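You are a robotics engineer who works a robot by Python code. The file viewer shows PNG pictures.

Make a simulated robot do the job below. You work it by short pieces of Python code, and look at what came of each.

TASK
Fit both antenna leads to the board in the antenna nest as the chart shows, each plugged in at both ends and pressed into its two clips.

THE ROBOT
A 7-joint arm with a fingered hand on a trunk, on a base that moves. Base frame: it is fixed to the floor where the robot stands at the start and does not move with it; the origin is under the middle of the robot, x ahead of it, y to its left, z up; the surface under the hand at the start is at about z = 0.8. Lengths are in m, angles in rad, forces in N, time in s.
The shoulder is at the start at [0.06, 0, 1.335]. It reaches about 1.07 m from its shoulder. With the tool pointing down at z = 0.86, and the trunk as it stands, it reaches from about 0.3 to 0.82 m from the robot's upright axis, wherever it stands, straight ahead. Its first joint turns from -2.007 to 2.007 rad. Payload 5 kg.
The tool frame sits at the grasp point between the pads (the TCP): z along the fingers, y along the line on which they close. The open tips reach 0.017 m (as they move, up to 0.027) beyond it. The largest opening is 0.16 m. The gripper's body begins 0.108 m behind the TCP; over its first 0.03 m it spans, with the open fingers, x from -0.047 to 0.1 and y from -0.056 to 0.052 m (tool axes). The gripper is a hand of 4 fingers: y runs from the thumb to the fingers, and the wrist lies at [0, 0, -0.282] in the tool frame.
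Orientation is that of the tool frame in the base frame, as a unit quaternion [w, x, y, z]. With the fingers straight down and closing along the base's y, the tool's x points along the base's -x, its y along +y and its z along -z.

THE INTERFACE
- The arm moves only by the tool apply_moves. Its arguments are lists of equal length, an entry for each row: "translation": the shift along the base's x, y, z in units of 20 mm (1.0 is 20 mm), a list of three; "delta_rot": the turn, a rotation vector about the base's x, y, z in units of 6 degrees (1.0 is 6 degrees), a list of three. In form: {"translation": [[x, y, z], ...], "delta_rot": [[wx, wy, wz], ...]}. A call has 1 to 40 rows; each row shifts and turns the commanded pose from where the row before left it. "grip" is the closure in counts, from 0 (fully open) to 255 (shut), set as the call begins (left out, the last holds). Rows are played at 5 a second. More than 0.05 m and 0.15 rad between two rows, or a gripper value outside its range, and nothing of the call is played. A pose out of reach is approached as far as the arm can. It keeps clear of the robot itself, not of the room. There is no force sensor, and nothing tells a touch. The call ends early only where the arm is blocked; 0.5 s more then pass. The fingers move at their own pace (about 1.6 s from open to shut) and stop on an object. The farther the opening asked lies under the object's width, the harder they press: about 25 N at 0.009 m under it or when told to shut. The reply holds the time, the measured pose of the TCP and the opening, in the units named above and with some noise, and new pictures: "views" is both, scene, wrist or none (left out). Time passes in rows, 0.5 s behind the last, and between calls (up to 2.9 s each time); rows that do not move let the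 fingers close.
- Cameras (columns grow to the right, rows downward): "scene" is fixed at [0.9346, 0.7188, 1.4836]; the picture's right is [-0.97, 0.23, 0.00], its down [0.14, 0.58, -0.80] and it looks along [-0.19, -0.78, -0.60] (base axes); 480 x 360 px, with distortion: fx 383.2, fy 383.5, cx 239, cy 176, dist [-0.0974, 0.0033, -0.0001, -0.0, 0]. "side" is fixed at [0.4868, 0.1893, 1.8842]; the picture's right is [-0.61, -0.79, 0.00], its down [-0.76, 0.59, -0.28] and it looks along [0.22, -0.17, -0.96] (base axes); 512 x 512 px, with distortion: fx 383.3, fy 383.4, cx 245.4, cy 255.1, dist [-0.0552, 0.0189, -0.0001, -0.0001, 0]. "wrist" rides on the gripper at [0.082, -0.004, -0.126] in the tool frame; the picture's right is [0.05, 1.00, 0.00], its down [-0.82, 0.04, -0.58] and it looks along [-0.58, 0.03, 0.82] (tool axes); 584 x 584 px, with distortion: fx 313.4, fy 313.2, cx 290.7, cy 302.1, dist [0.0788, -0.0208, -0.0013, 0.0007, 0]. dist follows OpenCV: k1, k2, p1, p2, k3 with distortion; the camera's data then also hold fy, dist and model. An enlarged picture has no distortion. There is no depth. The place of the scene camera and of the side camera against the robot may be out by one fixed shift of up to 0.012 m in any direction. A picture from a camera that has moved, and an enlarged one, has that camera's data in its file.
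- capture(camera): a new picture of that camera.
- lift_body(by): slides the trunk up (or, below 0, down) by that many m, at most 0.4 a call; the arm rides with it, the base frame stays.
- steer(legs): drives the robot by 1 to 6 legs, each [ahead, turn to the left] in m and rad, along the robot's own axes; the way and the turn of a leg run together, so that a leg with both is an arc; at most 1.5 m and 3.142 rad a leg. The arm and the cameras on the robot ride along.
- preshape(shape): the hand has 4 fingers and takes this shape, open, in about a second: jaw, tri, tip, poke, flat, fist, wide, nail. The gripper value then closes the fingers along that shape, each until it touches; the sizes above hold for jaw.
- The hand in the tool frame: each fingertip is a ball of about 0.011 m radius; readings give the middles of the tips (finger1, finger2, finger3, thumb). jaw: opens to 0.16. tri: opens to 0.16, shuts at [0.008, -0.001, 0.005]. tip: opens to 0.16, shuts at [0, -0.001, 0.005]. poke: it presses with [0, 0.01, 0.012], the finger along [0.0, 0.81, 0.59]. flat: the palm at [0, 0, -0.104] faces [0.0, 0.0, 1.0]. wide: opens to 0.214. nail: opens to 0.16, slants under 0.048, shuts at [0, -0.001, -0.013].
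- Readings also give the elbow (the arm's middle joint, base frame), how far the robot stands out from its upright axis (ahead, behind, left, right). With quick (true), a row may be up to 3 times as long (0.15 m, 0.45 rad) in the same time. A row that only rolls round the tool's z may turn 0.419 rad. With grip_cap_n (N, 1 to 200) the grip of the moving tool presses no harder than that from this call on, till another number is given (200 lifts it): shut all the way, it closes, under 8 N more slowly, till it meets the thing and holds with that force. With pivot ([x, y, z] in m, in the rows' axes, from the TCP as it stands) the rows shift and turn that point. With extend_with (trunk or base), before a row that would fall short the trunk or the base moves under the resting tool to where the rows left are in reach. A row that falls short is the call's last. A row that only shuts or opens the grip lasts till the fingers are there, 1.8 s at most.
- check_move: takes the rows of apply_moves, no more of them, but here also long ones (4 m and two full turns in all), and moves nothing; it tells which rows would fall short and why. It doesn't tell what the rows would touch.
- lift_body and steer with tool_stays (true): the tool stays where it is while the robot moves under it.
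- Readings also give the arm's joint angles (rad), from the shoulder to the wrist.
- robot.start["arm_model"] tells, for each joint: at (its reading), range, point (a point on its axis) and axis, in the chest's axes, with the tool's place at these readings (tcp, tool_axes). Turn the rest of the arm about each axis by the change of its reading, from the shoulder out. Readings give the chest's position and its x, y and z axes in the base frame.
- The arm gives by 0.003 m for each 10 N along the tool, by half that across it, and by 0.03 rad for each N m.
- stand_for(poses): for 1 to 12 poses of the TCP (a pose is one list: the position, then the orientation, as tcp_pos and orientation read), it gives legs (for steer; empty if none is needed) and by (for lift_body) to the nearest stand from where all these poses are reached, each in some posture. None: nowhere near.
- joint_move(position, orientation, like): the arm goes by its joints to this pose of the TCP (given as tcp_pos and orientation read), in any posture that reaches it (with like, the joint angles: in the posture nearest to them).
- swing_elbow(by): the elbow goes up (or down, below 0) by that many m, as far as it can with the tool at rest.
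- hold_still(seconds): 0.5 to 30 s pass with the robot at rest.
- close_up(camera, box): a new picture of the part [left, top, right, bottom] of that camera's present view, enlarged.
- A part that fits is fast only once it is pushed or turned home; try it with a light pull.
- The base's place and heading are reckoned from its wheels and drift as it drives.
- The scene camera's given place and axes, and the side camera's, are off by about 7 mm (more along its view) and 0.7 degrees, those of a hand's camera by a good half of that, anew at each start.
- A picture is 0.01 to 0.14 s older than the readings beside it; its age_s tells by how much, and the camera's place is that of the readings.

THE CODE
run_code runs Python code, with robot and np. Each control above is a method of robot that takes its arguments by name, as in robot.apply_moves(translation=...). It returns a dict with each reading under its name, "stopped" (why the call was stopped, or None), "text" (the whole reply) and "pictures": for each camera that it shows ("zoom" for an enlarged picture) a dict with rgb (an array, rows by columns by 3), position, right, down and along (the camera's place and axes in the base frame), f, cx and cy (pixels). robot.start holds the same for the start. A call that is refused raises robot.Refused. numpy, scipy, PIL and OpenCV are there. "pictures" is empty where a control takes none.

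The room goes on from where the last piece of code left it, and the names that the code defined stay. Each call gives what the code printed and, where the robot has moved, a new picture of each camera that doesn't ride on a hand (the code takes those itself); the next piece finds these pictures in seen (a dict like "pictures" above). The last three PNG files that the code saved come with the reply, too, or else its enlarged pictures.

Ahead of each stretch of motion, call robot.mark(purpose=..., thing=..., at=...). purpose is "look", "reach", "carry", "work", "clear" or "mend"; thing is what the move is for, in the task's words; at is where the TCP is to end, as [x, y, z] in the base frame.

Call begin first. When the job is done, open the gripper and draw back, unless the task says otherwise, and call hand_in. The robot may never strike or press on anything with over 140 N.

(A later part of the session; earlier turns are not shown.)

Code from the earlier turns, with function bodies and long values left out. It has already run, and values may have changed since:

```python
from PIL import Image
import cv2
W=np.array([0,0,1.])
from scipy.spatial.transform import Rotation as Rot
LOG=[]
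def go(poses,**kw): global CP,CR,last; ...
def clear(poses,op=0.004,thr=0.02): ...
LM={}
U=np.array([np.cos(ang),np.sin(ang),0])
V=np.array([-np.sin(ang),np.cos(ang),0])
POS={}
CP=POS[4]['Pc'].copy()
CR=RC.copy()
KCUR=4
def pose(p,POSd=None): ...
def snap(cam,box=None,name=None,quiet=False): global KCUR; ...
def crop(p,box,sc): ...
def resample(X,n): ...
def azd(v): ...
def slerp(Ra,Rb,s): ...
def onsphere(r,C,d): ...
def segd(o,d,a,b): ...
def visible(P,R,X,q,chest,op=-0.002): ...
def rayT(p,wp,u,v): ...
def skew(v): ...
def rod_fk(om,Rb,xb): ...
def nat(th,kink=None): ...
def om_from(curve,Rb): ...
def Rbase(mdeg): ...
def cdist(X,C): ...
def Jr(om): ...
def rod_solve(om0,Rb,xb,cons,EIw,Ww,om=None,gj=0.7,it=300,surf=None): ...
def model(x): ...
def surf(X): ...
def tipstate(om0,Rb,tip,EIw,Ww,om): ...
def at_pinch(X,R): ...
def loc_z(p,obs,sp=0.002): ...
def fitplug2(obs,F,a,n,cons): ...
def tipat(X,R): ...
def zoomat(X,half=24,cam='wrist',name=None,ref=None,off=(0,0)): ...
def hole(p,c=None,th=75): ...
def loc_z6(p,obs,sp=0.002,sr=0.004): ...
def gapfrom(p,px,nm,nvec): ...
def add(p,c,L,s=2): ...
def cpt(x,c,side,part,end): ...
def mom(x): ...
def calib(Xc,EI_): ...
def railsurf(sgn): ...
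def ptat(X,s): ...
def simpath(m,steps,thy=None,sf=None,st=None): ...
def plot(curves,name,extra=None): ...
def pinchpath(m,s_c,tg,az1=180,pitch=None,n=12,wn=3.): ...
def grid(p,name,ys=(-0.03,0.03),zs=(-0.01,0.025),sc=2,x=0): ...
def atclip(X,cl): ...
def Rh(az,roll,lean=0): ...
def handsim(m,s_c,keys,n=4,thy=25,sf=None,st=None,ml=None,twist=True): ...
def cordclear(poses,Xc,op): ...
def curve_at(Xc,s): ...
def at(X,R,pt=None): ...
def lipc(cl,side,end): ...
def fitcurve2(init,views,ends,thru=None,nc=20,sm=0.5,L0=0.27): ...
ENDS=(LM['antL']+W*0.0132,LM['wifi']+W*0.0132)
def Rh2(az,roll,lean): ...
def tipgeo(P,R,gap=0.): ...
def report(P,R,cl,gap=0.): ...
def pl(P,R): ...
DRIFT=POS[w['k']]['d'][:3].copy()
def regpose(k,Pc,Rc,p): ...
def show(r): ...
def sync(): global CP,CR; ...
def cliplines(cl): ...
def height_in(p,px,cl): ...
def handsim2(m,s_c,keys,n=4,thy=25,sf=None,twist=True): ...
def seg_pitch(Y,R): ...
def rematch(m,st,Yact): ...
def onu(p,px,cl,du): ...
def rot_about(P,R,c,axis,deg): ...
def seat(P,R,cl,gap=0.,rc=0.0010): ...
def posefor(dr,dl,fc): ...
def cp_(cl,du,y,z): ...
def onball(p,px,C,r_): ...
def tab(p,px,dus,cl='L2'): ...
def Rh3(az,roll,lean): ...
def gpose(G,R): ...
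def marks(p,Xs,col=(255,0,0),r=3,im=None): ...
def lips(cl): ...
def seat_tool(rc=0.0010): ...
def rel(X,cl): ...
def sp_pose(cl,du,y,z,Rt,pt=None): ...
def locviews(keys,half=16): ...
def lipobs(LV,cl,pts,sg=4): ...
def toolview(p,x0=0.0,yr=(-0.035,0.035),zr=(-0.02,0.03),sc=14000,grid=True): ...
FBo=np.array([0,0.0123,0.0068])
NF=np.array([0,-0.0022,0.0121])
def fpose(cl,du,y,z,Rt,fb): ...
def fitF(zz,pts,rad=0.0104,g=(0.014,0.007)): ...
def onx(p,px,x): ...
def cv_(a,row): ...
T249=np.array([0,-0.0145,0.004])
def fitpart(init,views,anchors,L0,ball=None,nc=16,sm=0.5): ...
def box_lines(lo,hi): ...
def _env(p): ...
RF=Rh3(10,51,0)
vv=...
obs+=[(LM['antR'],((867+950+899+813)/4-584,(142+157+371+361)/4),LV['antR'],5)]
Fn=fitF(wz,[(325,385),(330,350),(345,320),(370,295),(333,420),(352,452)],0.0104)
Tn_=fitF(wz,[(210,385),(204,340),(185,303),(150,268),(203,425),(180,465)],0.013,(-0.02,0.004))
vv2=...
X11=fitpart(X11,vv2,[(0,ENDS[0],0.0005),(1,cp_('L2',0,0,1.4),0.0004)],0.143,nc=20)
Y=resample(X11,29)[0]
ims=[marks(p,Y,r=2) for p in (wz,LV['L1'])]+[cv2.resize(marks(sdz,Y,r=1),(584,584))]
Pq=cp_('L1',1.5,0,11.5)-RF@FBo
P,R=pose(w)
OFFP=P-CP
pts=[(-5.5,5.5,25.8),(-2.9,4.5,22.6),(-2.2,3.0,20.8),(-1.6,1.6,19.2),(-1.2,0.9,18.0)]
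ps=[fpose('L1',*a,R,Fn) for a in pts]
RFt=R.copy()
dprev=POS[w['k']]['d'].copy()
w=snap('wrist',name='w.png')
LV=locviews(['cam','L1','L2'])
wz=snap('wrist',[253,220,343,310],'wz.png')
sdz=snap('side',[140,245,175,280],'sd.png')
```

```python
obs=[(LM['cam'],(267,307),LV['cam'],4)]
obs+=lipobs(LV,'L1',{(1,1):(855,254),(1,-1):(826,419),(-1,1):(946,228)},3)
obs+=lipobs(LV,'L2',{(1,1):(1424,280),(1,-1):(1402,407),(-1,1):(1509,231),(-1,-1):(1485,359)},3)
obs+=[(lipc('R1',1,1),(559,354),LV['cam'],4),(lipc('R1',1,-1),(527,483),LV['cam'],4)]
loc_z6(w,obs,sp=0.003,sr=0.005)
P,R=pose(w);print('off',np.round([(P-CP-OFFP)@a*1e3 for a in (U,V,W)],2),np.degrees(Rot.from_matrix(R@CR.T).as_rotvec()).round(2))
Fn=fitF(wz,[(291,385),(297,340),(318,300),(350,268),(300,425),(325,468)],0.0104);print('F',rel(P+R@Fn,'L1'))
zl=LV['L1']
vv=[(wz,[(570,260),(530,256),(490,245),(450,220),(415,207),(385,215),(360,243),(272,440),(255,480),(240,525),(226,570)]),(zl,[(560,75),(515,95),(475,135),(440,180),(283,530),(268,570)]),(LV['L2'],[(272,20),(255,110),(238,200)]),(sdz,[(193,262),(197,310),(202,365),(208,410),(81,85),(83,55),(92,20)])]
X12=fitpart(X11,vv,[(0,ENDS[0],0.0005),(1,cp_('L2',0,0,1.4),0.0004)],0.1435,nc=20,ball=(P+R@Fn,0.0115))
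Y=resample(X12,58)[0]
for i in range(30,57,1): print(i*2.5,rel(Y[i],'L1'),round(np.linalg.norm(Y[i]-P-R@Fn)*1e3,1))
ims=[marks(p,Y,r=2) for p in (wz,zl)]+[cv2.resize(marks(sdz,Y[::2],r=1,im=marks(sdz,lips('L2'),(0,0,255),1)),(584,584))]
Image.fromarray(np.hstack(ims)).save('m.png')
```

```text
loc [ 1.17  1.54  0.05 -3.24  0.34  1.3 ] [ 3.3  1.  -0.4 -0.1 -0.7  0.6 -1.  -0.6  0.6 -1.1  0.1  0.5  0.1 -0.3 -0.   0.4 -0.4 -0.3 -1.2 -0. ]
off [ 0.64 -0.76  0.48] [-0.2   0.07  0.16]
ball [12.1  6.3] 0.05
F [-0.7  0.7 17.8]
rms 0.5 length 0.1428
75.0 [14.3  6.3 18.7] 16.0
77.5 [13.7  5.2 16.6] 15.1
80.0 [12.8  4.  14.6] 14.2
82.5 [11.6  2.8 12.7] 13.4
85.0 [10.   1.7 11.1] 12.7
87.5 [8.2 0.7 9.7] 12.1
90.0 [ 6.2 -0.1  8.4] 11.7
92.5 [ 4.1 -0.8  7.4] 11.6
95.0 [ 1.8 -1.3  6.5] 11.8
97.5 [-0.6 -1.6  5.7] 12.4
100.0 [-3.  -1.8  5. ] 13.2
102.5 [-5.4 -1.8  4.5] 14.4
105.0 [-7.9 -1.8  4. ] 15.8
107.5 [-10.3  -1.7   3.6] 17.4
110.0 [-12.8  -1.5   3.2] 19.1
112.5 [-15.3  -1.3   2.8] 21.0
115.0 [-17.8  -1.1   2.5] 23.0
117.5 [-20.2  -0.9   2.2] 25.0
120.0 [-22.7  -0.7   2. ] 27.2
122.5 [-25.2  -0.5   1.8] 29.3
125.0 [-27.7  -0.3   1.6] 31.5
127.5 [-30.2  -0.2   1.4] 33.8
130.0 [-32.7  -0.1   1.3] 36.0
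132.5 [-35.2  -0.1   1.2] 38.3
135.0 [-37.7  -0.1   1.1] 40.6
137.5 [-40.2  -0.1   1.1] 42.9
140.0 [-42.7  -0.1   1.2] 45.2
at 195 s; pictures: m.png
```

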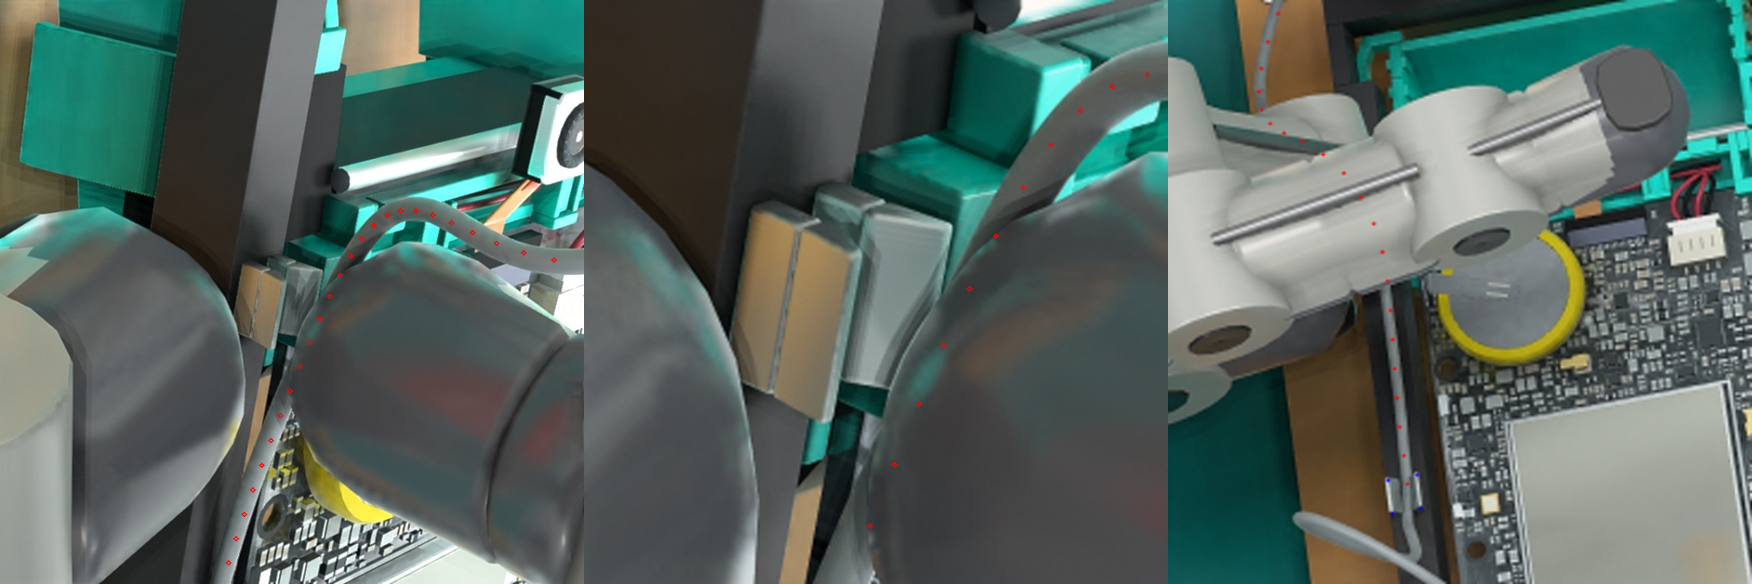

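```python
P,R=pose(w);OFFP=P-CP;OFFR=R@CR.T
pts=[(-0.3,1.3,16.8),(0.2,1.1,15.3),(0.8,0.4,13.8),(1.3,0.3,11),(1.5,0.4,8),(1.5,0.5,5)]
ps=[fpose('L1',*a,R,Fn) for a in pts]
robot.mark(purpose='work',thing='grey lead, far left clip',at=list(ps[-1][0]-DRIFT))
r=go(ps)
dprev=POS[w['k']]['d'].copy();Pq=ps[2][0]+OFFP-W*0.003
w=snap('wrist',name='w.png');POS[w['k']]['d']=np.r_[Pq-POS[w['k']]['P'],dprev[3:]]
LV=locviews(['cam','L1','L2']);wz=snap('wrist',[253,220,343,310],'wz.png');sdz=snap('side',[140,245,175,280],'sd.png')
```

```text
t 197.1 stopped None uv [0.0827 0.049  0.8465] err mm [-0.6  1.   1.9] deg [-0.3   0.29  0.21]
 open 0.0071 tips [[0.0301, 0.124, -0.0152], [0.0008, 0.0199, 0.0074], [-0.0309, 0.12, -0.0102], [-0.0001, -0.0146, 0.0038]] q [-0.712, 1.513, -0.489, 1.176, -0.494, 1.372, 2.04] elbow [-0.18  0.14  1.32]
pose 79 reading-chain [-0.6  1.   1.9] cam-chain [-1.5  1.3  2.2] [-0.3   0.29  0.21]
w.png wrist id 434 f 313.4 c 290.7 302.1
wz.png wrist id 438 f 2038.6 c 244.7 531.7
sd.png side id 439 f 5557.5 c 1534.6 148.4
at 197 s; pictures: scene, side, m.png, wz.png, sd.png
```

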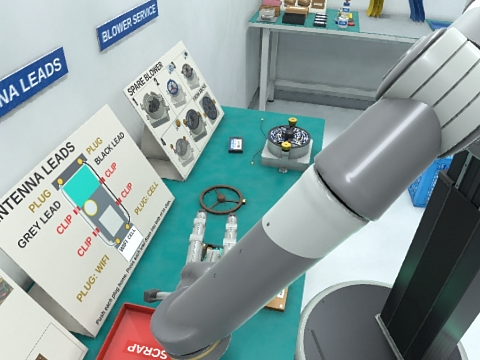

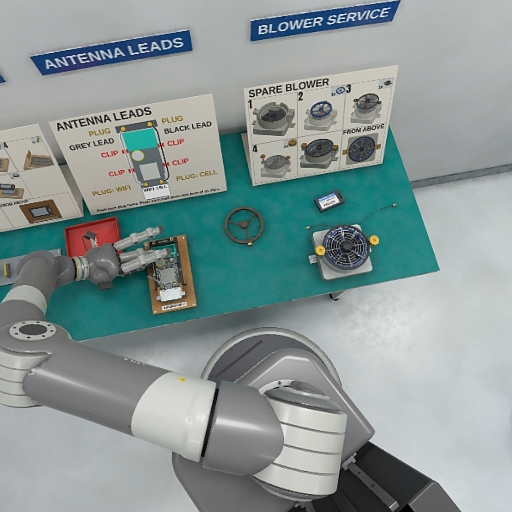

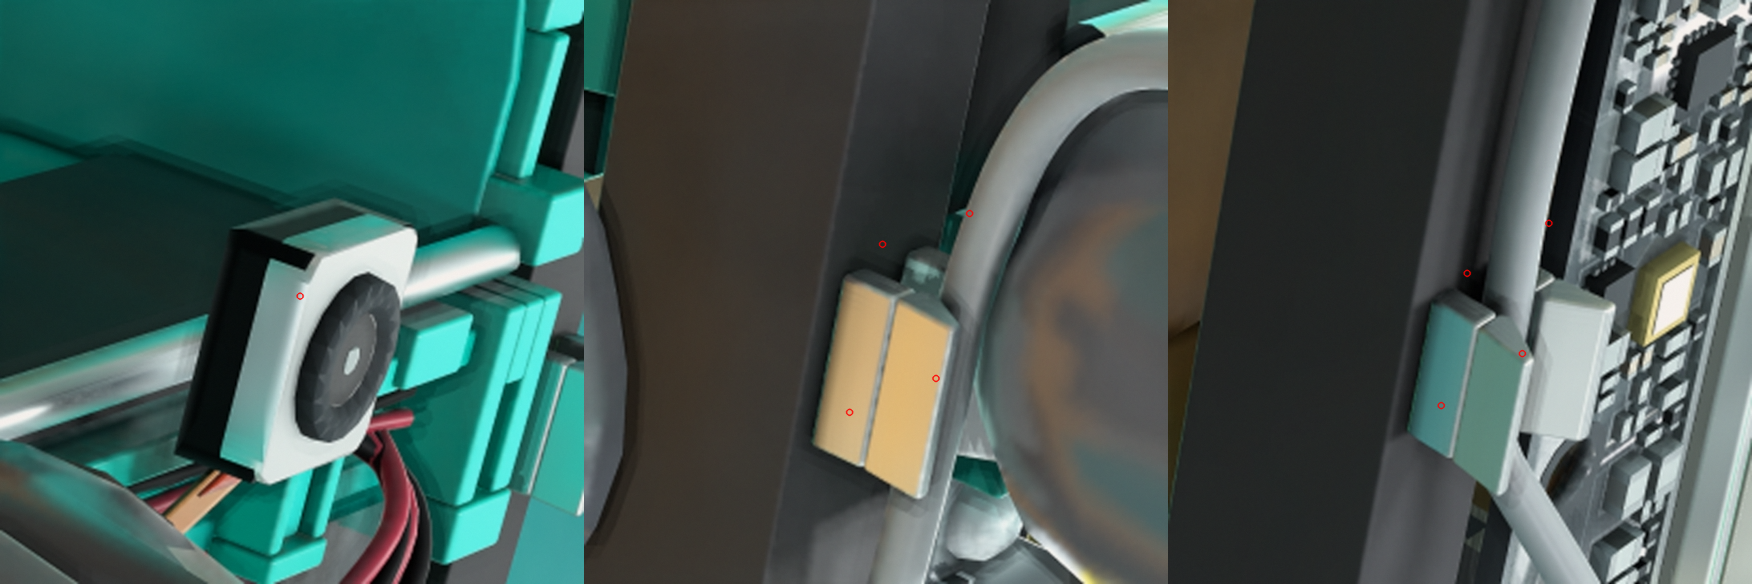

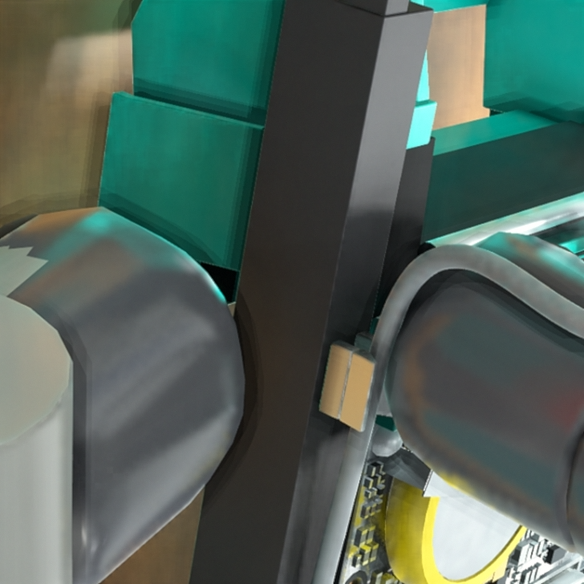

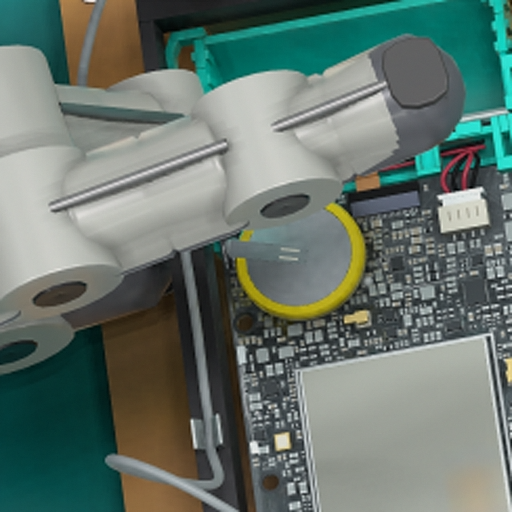

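```python
obs=[(LM['cam'],(351,361),LV['cam'],4)]
obs+=lipobs(LV,'L1',{(1,1):(952,325),(1,-1):(920,495)},3)
obs+=lipobs(LV,'L2',{(1,1):(1527,365),(1,-1):(1501,491),(-1,1):(1609,306),(-1,-1):(1583,436)},3)
obs+=[(cp_('L1',2.95,2.37,0),(847-584,277),LV['L1'],4),(cp_('L1',-2.95,2.37,0),(814-584,444),LV['L1'],4)]
loc_z6(w,obs,sp=0.004,sr=0.005)
P,R=pose(w);print('off',np.round([(P-CP-OFFP)@a*1e3 for a in (U,V,W)],2),np.degrees(Rot.from_matrix(R@CR.T).as_rotvec()).round(2))
zl=LV['L1']
Fq=fitF(zl,[(392,350),(398,290),(412,240),(440,185),(397,420),(420,480),(460,545)],0.0104,(0.02,0.007));print('F',rel(P+R@Fq,'L1'),'nail',[rel(P+R@(Fq+NF+[x,0,0]),'L1') for x in(-0.0043,0.0043)])
td=onx(w,(383,279),0.0115);print(td)
im=marks(zl,[cp_('L1',d,0,1.1) for d in (-9,-6,-3,0,3,6,9)],(0,255,0));im=marks(zl,[cp_('L1',d,0,3.1) for d in (-9,-6,-3,0,3,6,9)],im=im);im=marks(zl,lips('L1'),(0,0,255),im=im)
Image.fromarray(im).resize((1168,1168),Image.BICUBIC).save('m.png')
a=crop(w,(330,240,480,380),4);b=crop(LOG[428],(330,240,480,380),4);c=crop(LOG[336],(330,240,480,380),4);Image.fromarray(np.hstack([a,b,c])).save('m2.png')
```

```text
loc [  0.92   0.65   1.17 -12.32   0.84   3.27] [ 2.   0.3 -0.   0.3 -0.7 -0.2  0.5 -1.9  0.3  0.3 -0.   0.2 -0.5  0.5 -0.7  0.1 -0.4  0.5]
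off [ 0.59 -0.81  2.19] [-0.9   0.12  0.26]
ball [19.6  8. ] 0.1
F [ 3.1 -6.1 12.1] nail [array([  0.3, -14.9,   2.9]), array([  8.8, -13.4,   2.9])]
[ 38.6084 -10.9872]
at 197 s; pictures: m.png, m2.png
```

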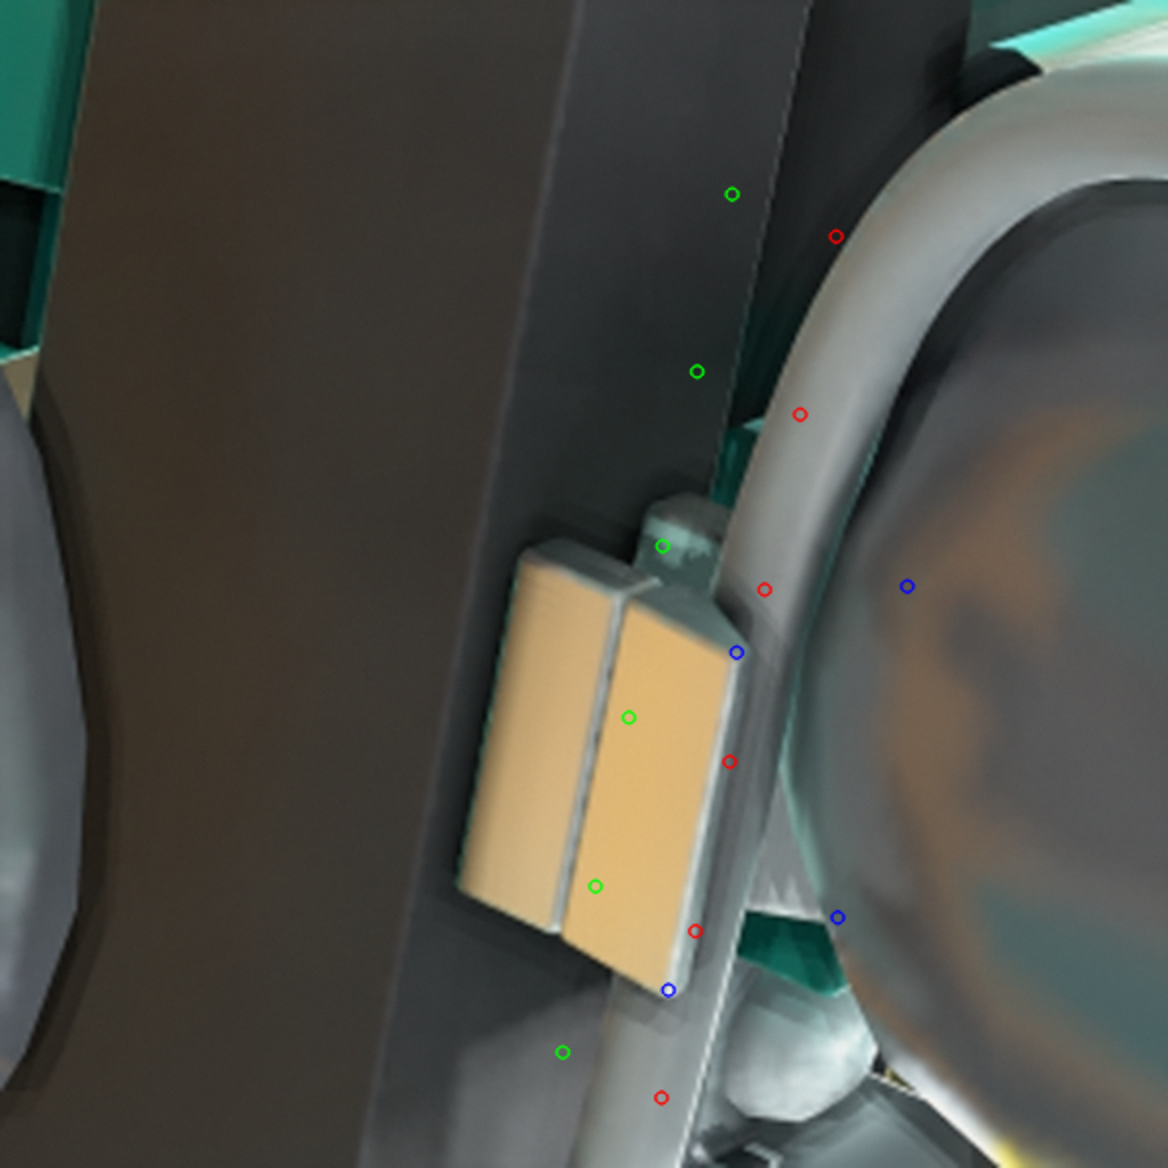

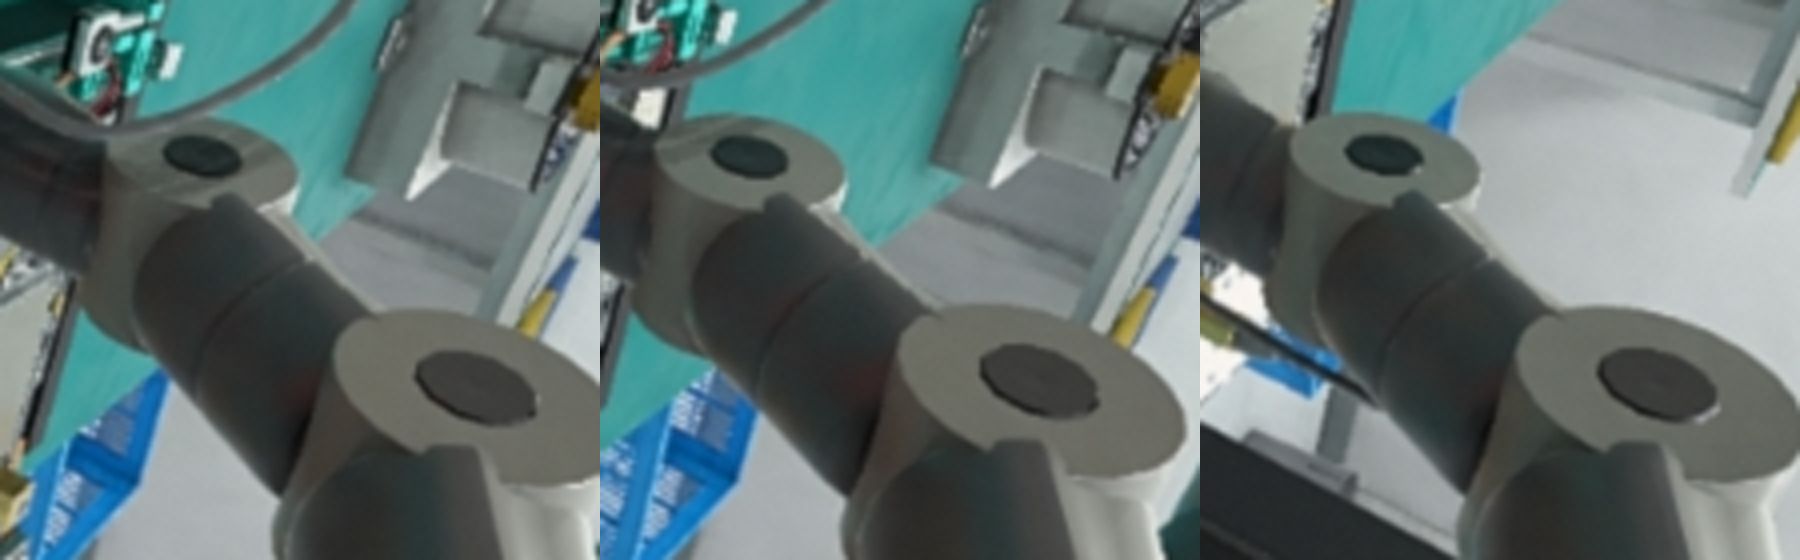

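```python
pts=[(0.8,1.7,4.3),(0.2,2.9,3.4),(0.0,4.0,2.6)]
ps=[fpose('L1',*a,RFt,Fn) for a in pts]
robot.mark(purpose='work',thing='grey lead, far left clip',at=list(ps[-1][0]-DRIFT))
Pq=P.copy();r=go(ps)
dprev=POS[w['k']]['d'].copy()
w=snap('wrist',name='w.png');POS[w['k']]['d']=np.r_[Pq+V*0.004-U*0.001-POS[w['k']]['P'],dprev[3:]]
LV=locviews(['cam','L1','L2']);wz=snap('wrist',[253,220,343,310],'wz.png')
```

```text
t 198.2 stopped None uv [0.0823 0.0498 0.8463] err mm [-0.8 -1.8  4.1] deg [-0.47 -0.03 -0.07]
 open 0.0057 tips [[0.0301, 0.124, -0.0152], [-0.0004, 0.02, 0.0088], [-0.0294, 0.1167, -0.0078], [-0.0001, -0.0146, 0.0038]] q [-0.714, 1.518, -0.49, 1.168, -0.496, 1.379, 2.044] elbow [-0.18  0.14  1.32]
pose 80 reading-chain [-0.8 -1.8  4.1] cam-chain [-2.7 -1.6  3. ] [-0.47 -0.03 -0.07]
w.png wrist id 440 f 313.4 c 290.7 302.1
wz.png wrist id 444 f 2038.6 c 244.7 531.7
at 198 s; pictures: scene, side, w.png, m.png, wz.png
```

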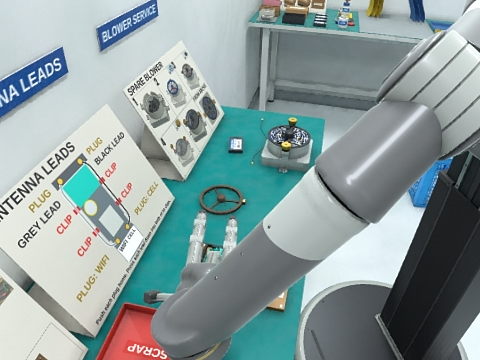

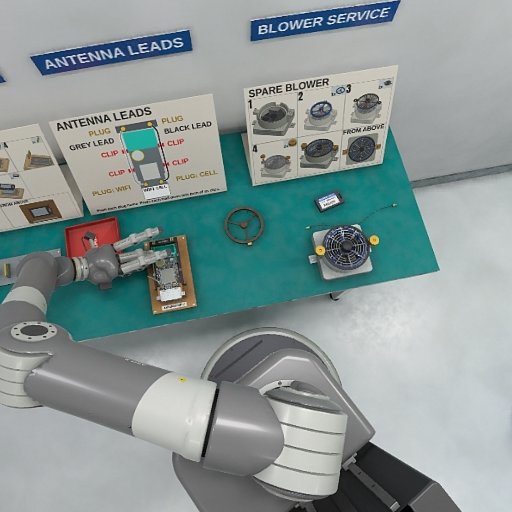

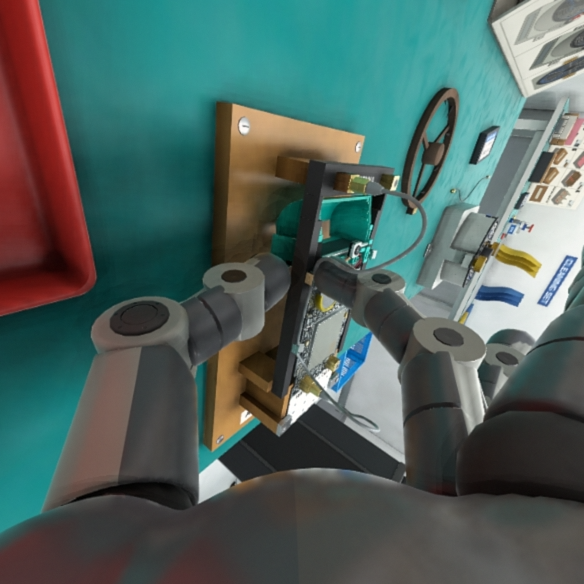

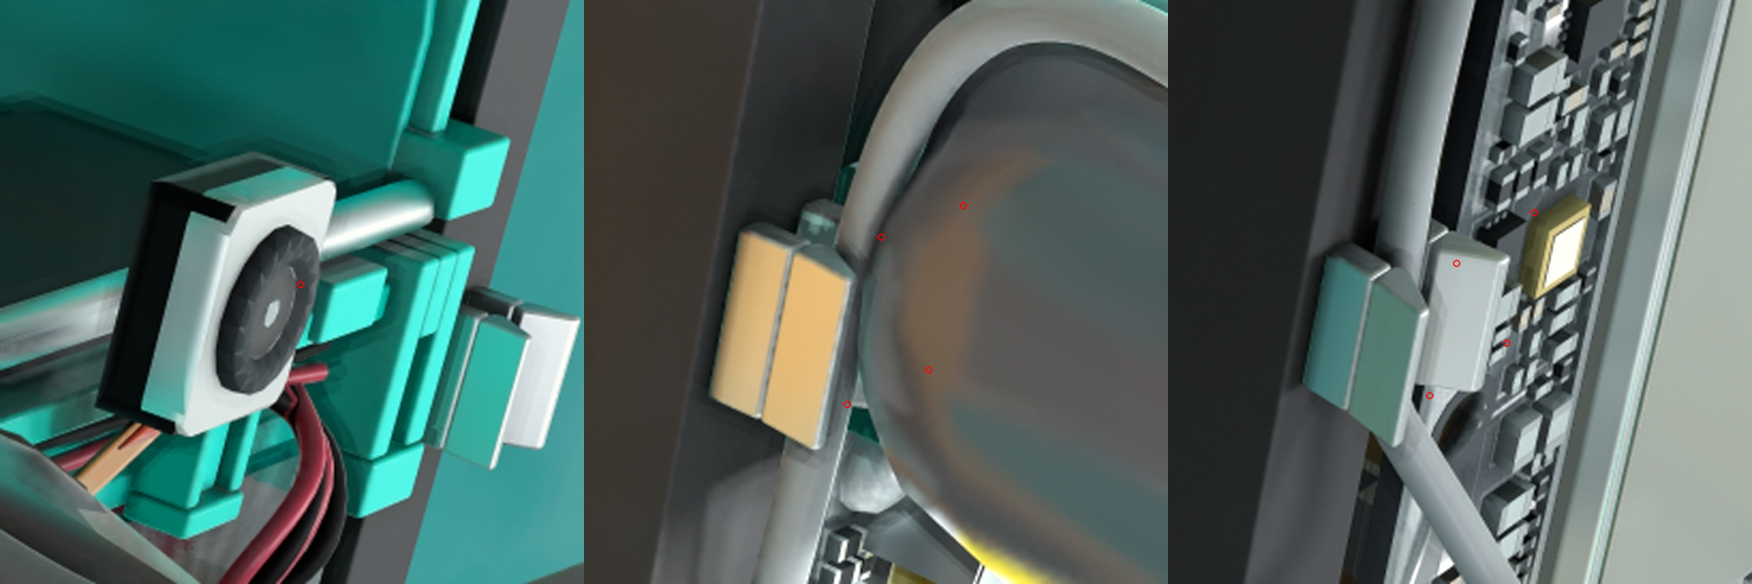

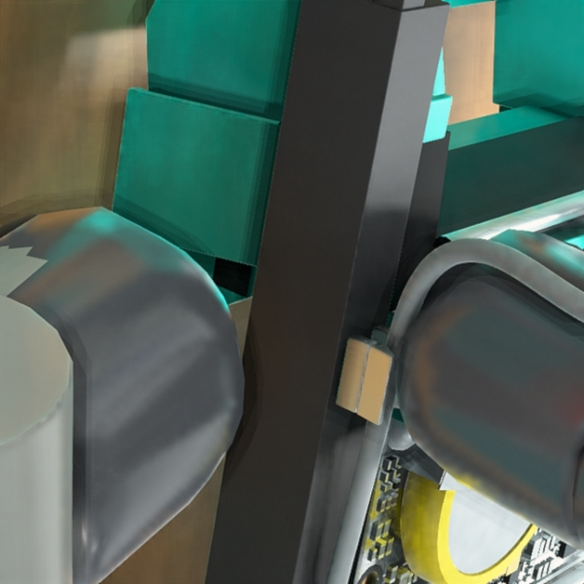

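```python
obs=[(LM['cam'],(271,314),LV['cam'],4)]
obs+=lipobs(LV,'L1',{(1,1):(850,277),(1,-1):(817,446)},3)
obs+=lipobs(LV,'L2',{(1,1):(1423,314),(1,-1):(1397,442),(-1,1):(1504,256),(-1,-1):(1477,387)},3)
obs+=[(cp_('L1',2.95,2.37,0),(745-584,231),LV['L1'],4),(cp_('L1',-2.95,2.37,0),(711-584,396),LV['L1'],4),(lipc('R1',1,1),(527,340),LV['cam'],4),(lipc('R1',1,-1),(493,467),LV['cam'],4),(lipc('R1',-1,1),(576,320),LV['cam'],4),(lipc('R1',-1,-1),(541,446),LV['cam'],4)]
loc_z6(w,obs,sp=0.004,sr=0.005)
P,R=pose(w);print('off',np.round([(P-CP-OFFP)@a*1e3 for a in (U,V,W)],2),np.degrees(Rot.from_matrix(R@CR.T).as_rotvec()).round(2))
zl=LV['L1']
Fq=fitF(zl,[(276,330),(281,280),(297,225),(280,385),(298,440),(330,500),(375,545)],0.0104,(0.02,0.007));print('F',rel(P+R@Fq,'L1'),'nail',[rel(P+R@(Fq+NF+[x,0,0]),'L1') for x in(-0.0043,0.0043)])
print('T',rel(P+R@T249,'L1'))
for k in (68,69,78,79,80):
    p=[q for q in LOG if q['k']==k and q['cam']=='wrist'][0];Pq,Rq=pose(p);print(k,'true-chain',np.round([(Pq-POS[k]['Pc'])@a*1e3 for a in (U,V,W)],1),'reading',np.round([(p['P']+DRIFT-POS[k]['Pc'])@a*1e3 for a in (U,V,W)],1),'rot(tool)',np.degrees(Rq.T@Rot.from_matrix(Rq@POS[k]['Rc'].T).as_rotvec()).round(2))
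```

```text
loc [ 1.33 -0.47  2.5  -5.53 -0.63  1.84] [ 3.7  0.8 -0.4  0.1 -0.8 -0.   0.5 -1.6  0.2 -0.   0.1  0.5 -0.   0.4 -0.9 -0.3 -0.4  0.5  0.1 -0.7 -0.7  0.3 -0.3 -0.3 -0.8  0.5]
off [ 1.73 -2.76  4.13] [-0.58 -0.07  0.06]
ball [20.6  8. ] 0.17
F [ 2.8 -5.2 12.4] nail [array([ -0. , -13.9,   3.1]), array([  8.5, -12.4,   3.1])]
T [ -1.4  19.4 -12.5]
68 true-chain [0.4 4.1 3. ] reading [-1.2  2.   3.6] rot(tool) [-0.3   0.29  0.47]
69 true-chain [-0.1  3.7  5. ] reading [-1.2  1.8  5.8] rot(tool) [-0.43  0.23  0.38]
78 true-chain [-0.7  2.  -0.2] reading [-1.5  0.  -0.2] rot(tool) [-0.22  0.12 -0.11]
79 true-chain [-0.1  1.2  2. ] reading [-1.   0.6  1.9] rot(tool) [-0.89  0.3  -0.05]
80 true-chain [ 1.1 -0.7  3.9] reading [ 0.1 -2.   4.1] rot(tool) [-0.53  0.19  0.15]
at 198 s; pictures: none, as the robot has not moved
```

```python
pts=[(0.3,3.5,5.5),(0.5,2.8,8.2)]
ps=[fpose('L1',*a,RFt,Fn) for a in pts]
robot.mark(purpose='work',thing='grey lead, far left clip',at=list(ps[-1][0]-DRIFT))
r=go(ps)
dprev=POS[w['k']]['d'].copy()
w=snap('wrist',name='w.png');POS[w['k']]['d']=np.r_[CP+OFFP+W*0.002-POS[w['k']]['P'],dprev[3:]]
LV=locviews(['cam','L1','L2']);wz=snap('wrist',[253,220,343,310],'wz.png')
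```

```text
t 199.1 stopped None uv [0.0833 0.0459 0.851 ] err mm [-1.6 -4.5  3.2] deg [-0.37 -0.09 -0.18]
 open 0.0043 tips [[0.0301, 0.124, -0.0152], [-0.0003, 0.0141, 0.0075], [-0.0305, 0.1239, -0.0149], [-0.0001, -0.0146, 0.0038]] q [-0.716, 1.506, -0.494, 1.185, -0.496, 1.372, 2.042] elbow [-0.18  0.14  1.32]
pose 81 reading-chain [-1.6 -4.5  3.2] cam-chain [-2.6 -1.4  3.1] [-0.37 -0.09 -0.18]
w.png wrist id 445 f 313.4 c 290.7 302.1
wz.png wrist id 449 f 2038.6 c 244.7 531.7
at 199 s; pictures: scene, side, w.png, m.png, wz.png
```

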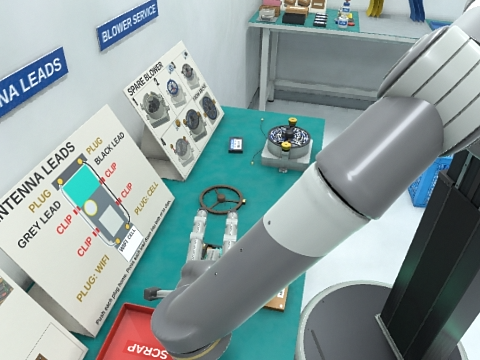

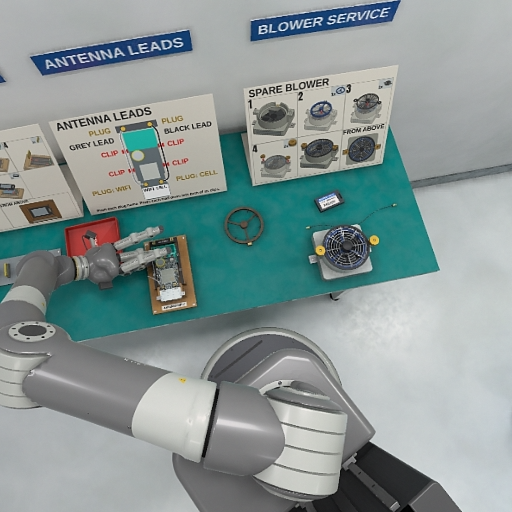

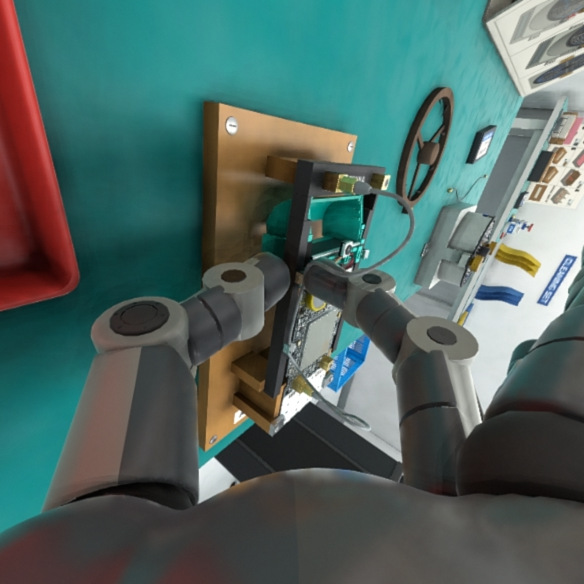

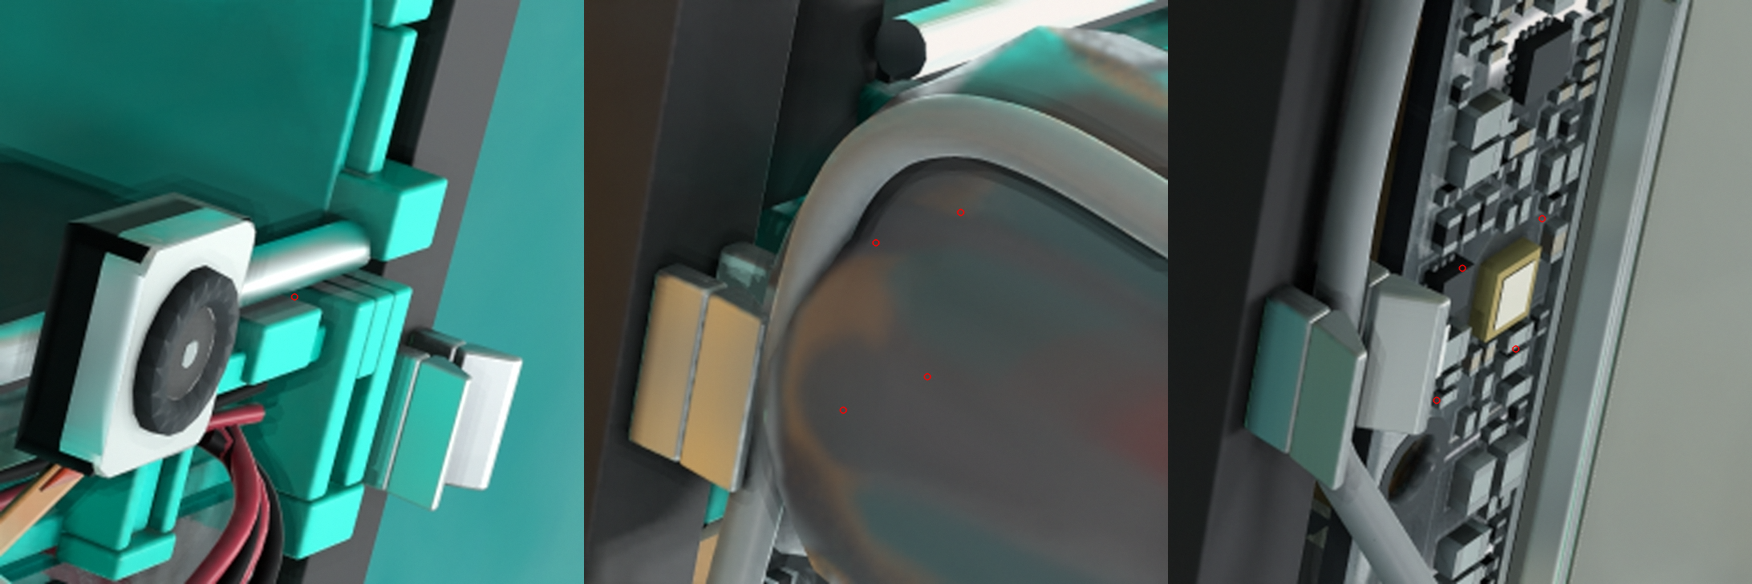

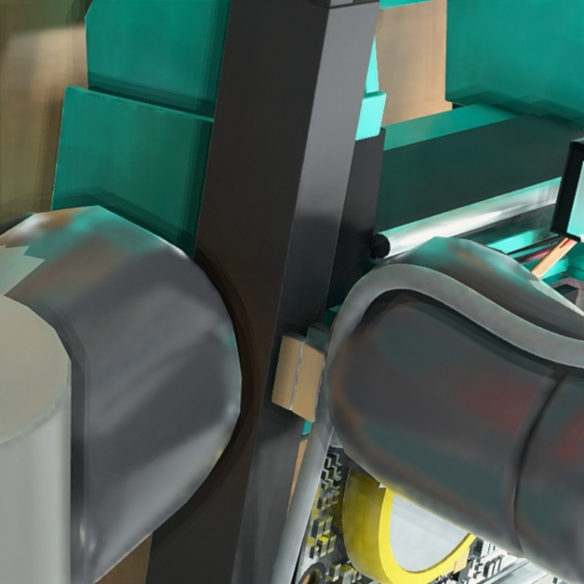

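```python
obs=[(LM['cam'],(189,353),LV['cam'],4)]
obs+=lipobs(LV,'L1',{(1,1):(761,322),(1,-1):(735,487)},3)
obs+=lipobs(LV,'L2',{(1,1):(1361,357),(1,-1):(1339,485),(-1,1):(1445,301),(-1,-1):(1422,429)},3)
obs+=[(cp_('L1',2.95,2.37,0),(658-584,274),LV['L1'],4),(cp_('L1',-2.95,2.37,0),(631-584,437),LV['L1'],4),(lipc('R1',1,1),(467,378),LV['cam'],4),(lipc('R1',1,-1),(436,507),LV['cam'],4),(lipc('R1',-1,1),(519,361),LV['cam'],4),(lipc('R1',-1,-1),(486,487),LV['cam'],4)]
loc_z6(w,obs,sp=0.004,sr=0.005)
P,R=pose(w);print('off',np.round([(P-CP-OFFP)@a*1e3 for a in (U,V,W)],2),np.degrees(Rot.from_matrix(R@CR.T).as_rotvec()).round(2))
zl=LV['L1']
Fq=fitF(wz,[(327,385),(333,425),(355,462),(390,490),(333,345),(440,238),(410,247)],0.0104,(0.015,0.007));print('F',rel(P+R@Fq,'L1'),'nail',[rel(P+R@(Fq+NF+[x,0,0]),'L1') for x in(-0.0043,0.0043)])
print('T',rel(P+R@T249,'L1'))
im=marks(zl,[cp_('L1',d,0,1.1) for d in (-9,-6,-3,0,3,6,9)],(0,255,0));im=marks(zl,[cp_('L1',d,0,3.1) for d in (-9,-6,-3,0,3,6,9)],im=im);im=marks(zl,lips('L1'),(0,0,255),im=im)
Image.fromarray(im).resize((1168,1168),Image.BICUBIC).save('m.png');sdz=snap('side',[140,245,175,280],'sd.png')
for k in (78,79,80,81):
    p=[q for q in LOG if q['k']==k and q['cam']=='wrist'][0];Pq,Rq=pose(p);print(k,'true-chain',np.round([(Pq-POS[k]['Pc'])@a*1e3 for a in (U,V,W)],1),'reading',np.round([(p['P']+DRIFT-POS[k]['Pc'])@a*1e3 for a in (U,V,W)],1),'rot(tool)',np.degrees(Rq.T@Rot.from_matrix(Rq@POS[k]['Rc'].T).as_rotvec()).round(2))
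```

```text
loc [ 0.71 -1.78  1.24 -7.03 -3.74 -0.  ] [ 3.6  1.1  0.2 -0.7 -1.3  0.5  0.7 -1.5 -0.   0.   0.3 -0.2 -0.3  0.7 -0.4 -0.3 -0.8  1.   0.3 -0.3 -0.8  0.3 -0.3 -0.6 -0.9  0.2]
off [ 1.88 -4.71  2.7 ] [-0.63 -0.25 -0.1 ]
ball [14.8  7.4] 0.39
F [ 2.7 -4.4 12.4] nail [array([ -0.1, -13. ,   3.1]), array([  8.4, -11.6,   3.2])]
T [-0.7 16.3 -8.4]
sd.png side id 450 f 5557.5 c 1534.6 148.4
78 true-chain [-0.7  2.  -0.2] reading [-1.5  0.  -0.2] rot(tool) [-0.22  0.12 -0.11]
79 true-chain [-0.1  1.2  2. ] reading [-1.   0.6  1.9] rot(tool) [-0.89  0.3  -0.05]
80 true-chain [ 1.1 -0.7  3.9] reading [ 0.1 -2.   4.1] rot(tool) [-0.53  0.19  0.15]
81 true-chain [ 1.2 -2.7  2.5] reading [ 0.6 -4.7  3.2] rot(tool) [-0.53  0.19  0.39]
at 199 s; pictures: m.png, sd.png
```

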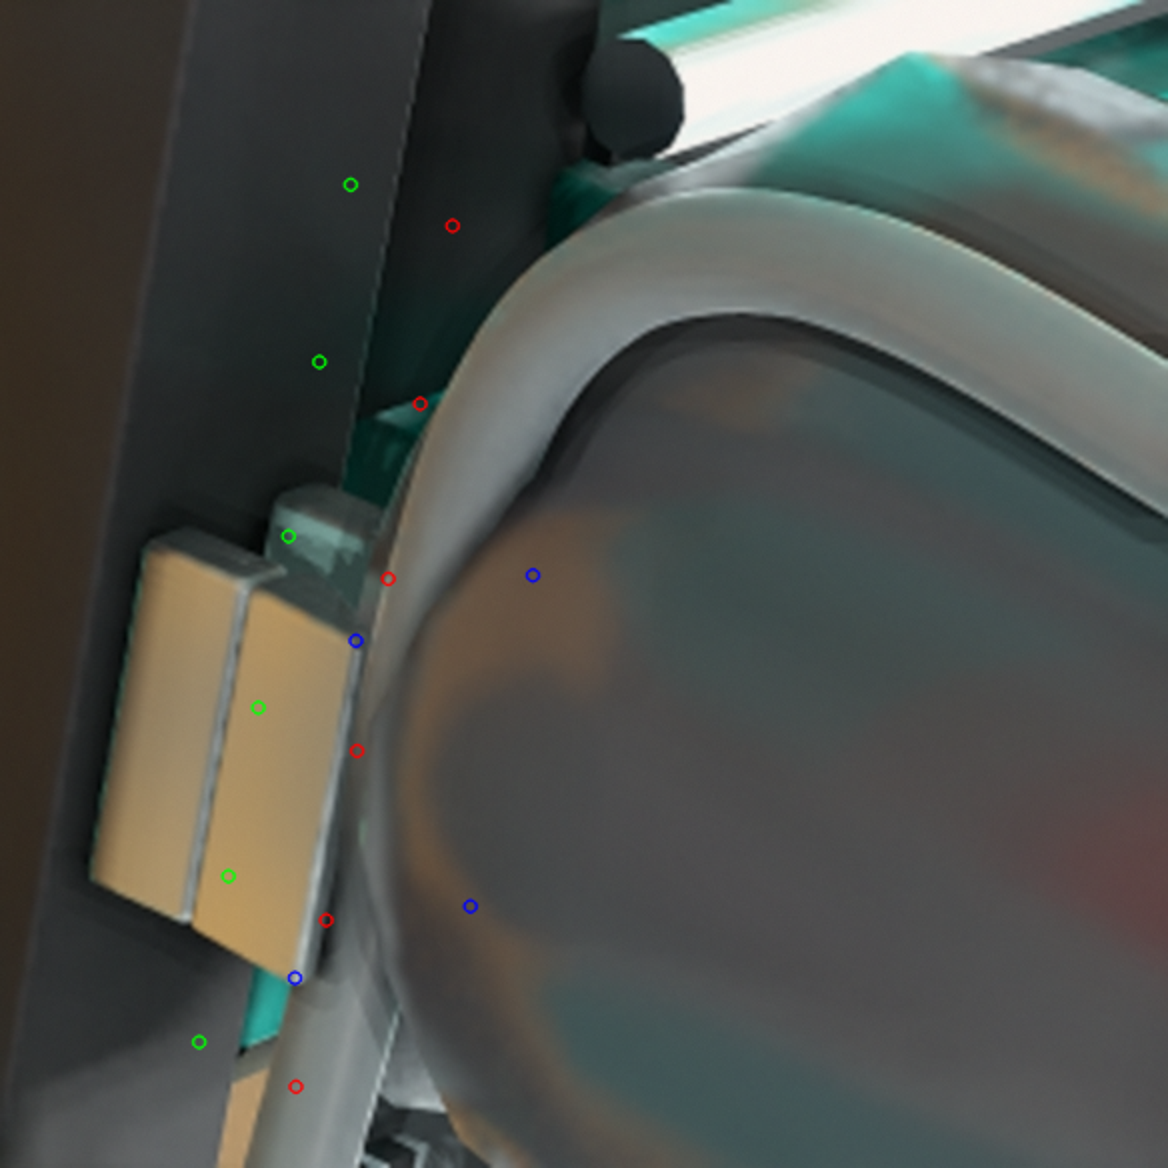

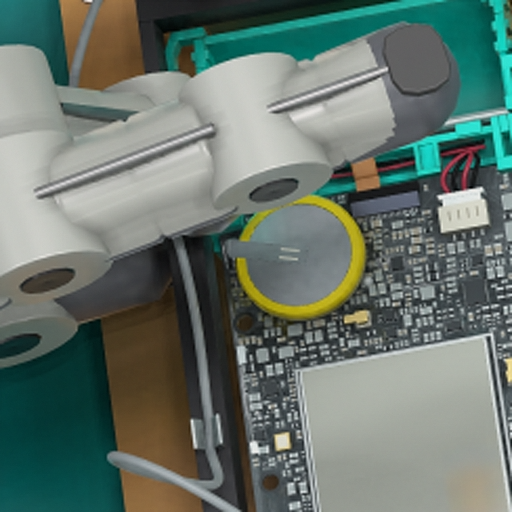

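```python
vv=[(wz,[(570,352),(530,342),(490,318),(450,290),(415,276),(380,280),(352,305),(321,440),(308,480),(295,525),(283,570)]),(zl,[(570,212),(510,170),(440,135),(375,125),(310,145),(260,190),(225,250),(168,510),(152,575)]),(LV['L2'],[(222,20),(198,120),(178,230)]),(sdz,[(179,245),(190,292),(200,350),(207,410),(76,75),(79,50),(88,20)])]
X13=fitpart(X12,vv,[(0,ENDS[0],0.0005),(1,cp_('L2',0,0,1.4),0.0004)],0.1435,nc=22)
Y=resample(X13,58)[0]
for i in range(26,52,1): print(i*2.5,rel(Y[i],'L1'),round(np.linalg.norm(Y[i]-P-R@Fq)*1e3,1))
def sidecrop(p): return cv2.resize(marks(p,[cp_('L1',d,y,0) for d in range(-40,0,5) for y in(-3.6,3.6)],r=1)[200:470,140:290],None,fx=3,fy=3,interpolation=cv2.INTER_CUBIC)
Image.fromarray(np.hstack([sidecrop(LOG[i]) for i in (433,439,450)])).save('m2.png')
ims=[marks(p,Y,r=2) for p in (wz,zl)]
Image.fromarray(np.hstack(ims)).save('m.png')
```

```text
rms 0.59 length 0.1509
65.0 [14.7 12.4 30.4] 27.3
67.5 [14.7 12.5 27.8] 25.8
70.0 [14.9 12.4 25.2] 24.3
72.5 [15.  12.  22.5] 22.8
75.0 [15.1 11.3 20. ] 21.4
77.5 [15.  10.4 17.5] 19.9
80.0 [14.5  9.4 15.1] 18.3
82.5 [13.6  8.2 12.9] 16.7
85.0 [12.4  7.1 10.9] 15.1
87.5 [10.8  5.9  9.1] 13.5
90.0 [8.9 4.8 7.6] 12.0
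92.5 [6.8 3.7 6.5] 10.8
95.0 [4.5 2.8 5.6] 10.0
97.5 [2. 2. 5.] 9.8
100.0 [-0.5  1.3  4.5] 10.3
102.5 [-3.1  0.8  4.2] 11.3
105.0 [-5.7  0.5  3.9] 12.9
107.5 [-8.3  0.2  3.6] 14.8
110.0 [-10.9   0.1   3.3] 17.0
112.5 [-13.5  -0.    3. ] 19.3
115.0 [-16.2  -0.1   2.7] 21.7
117.5 [-18.8  -0.1   2.4] 24.1
120.0 [-21.4  -0.1   2.1] 26.6
122.5 [-24.1  -0.1   1.9] 29.1
125.0 [-26.7  -0.1   1.6] 31.6
127.5 [-29.3  -0.1   1.4] 34.1
at 199 s; pictures: m2.png, m.png
```

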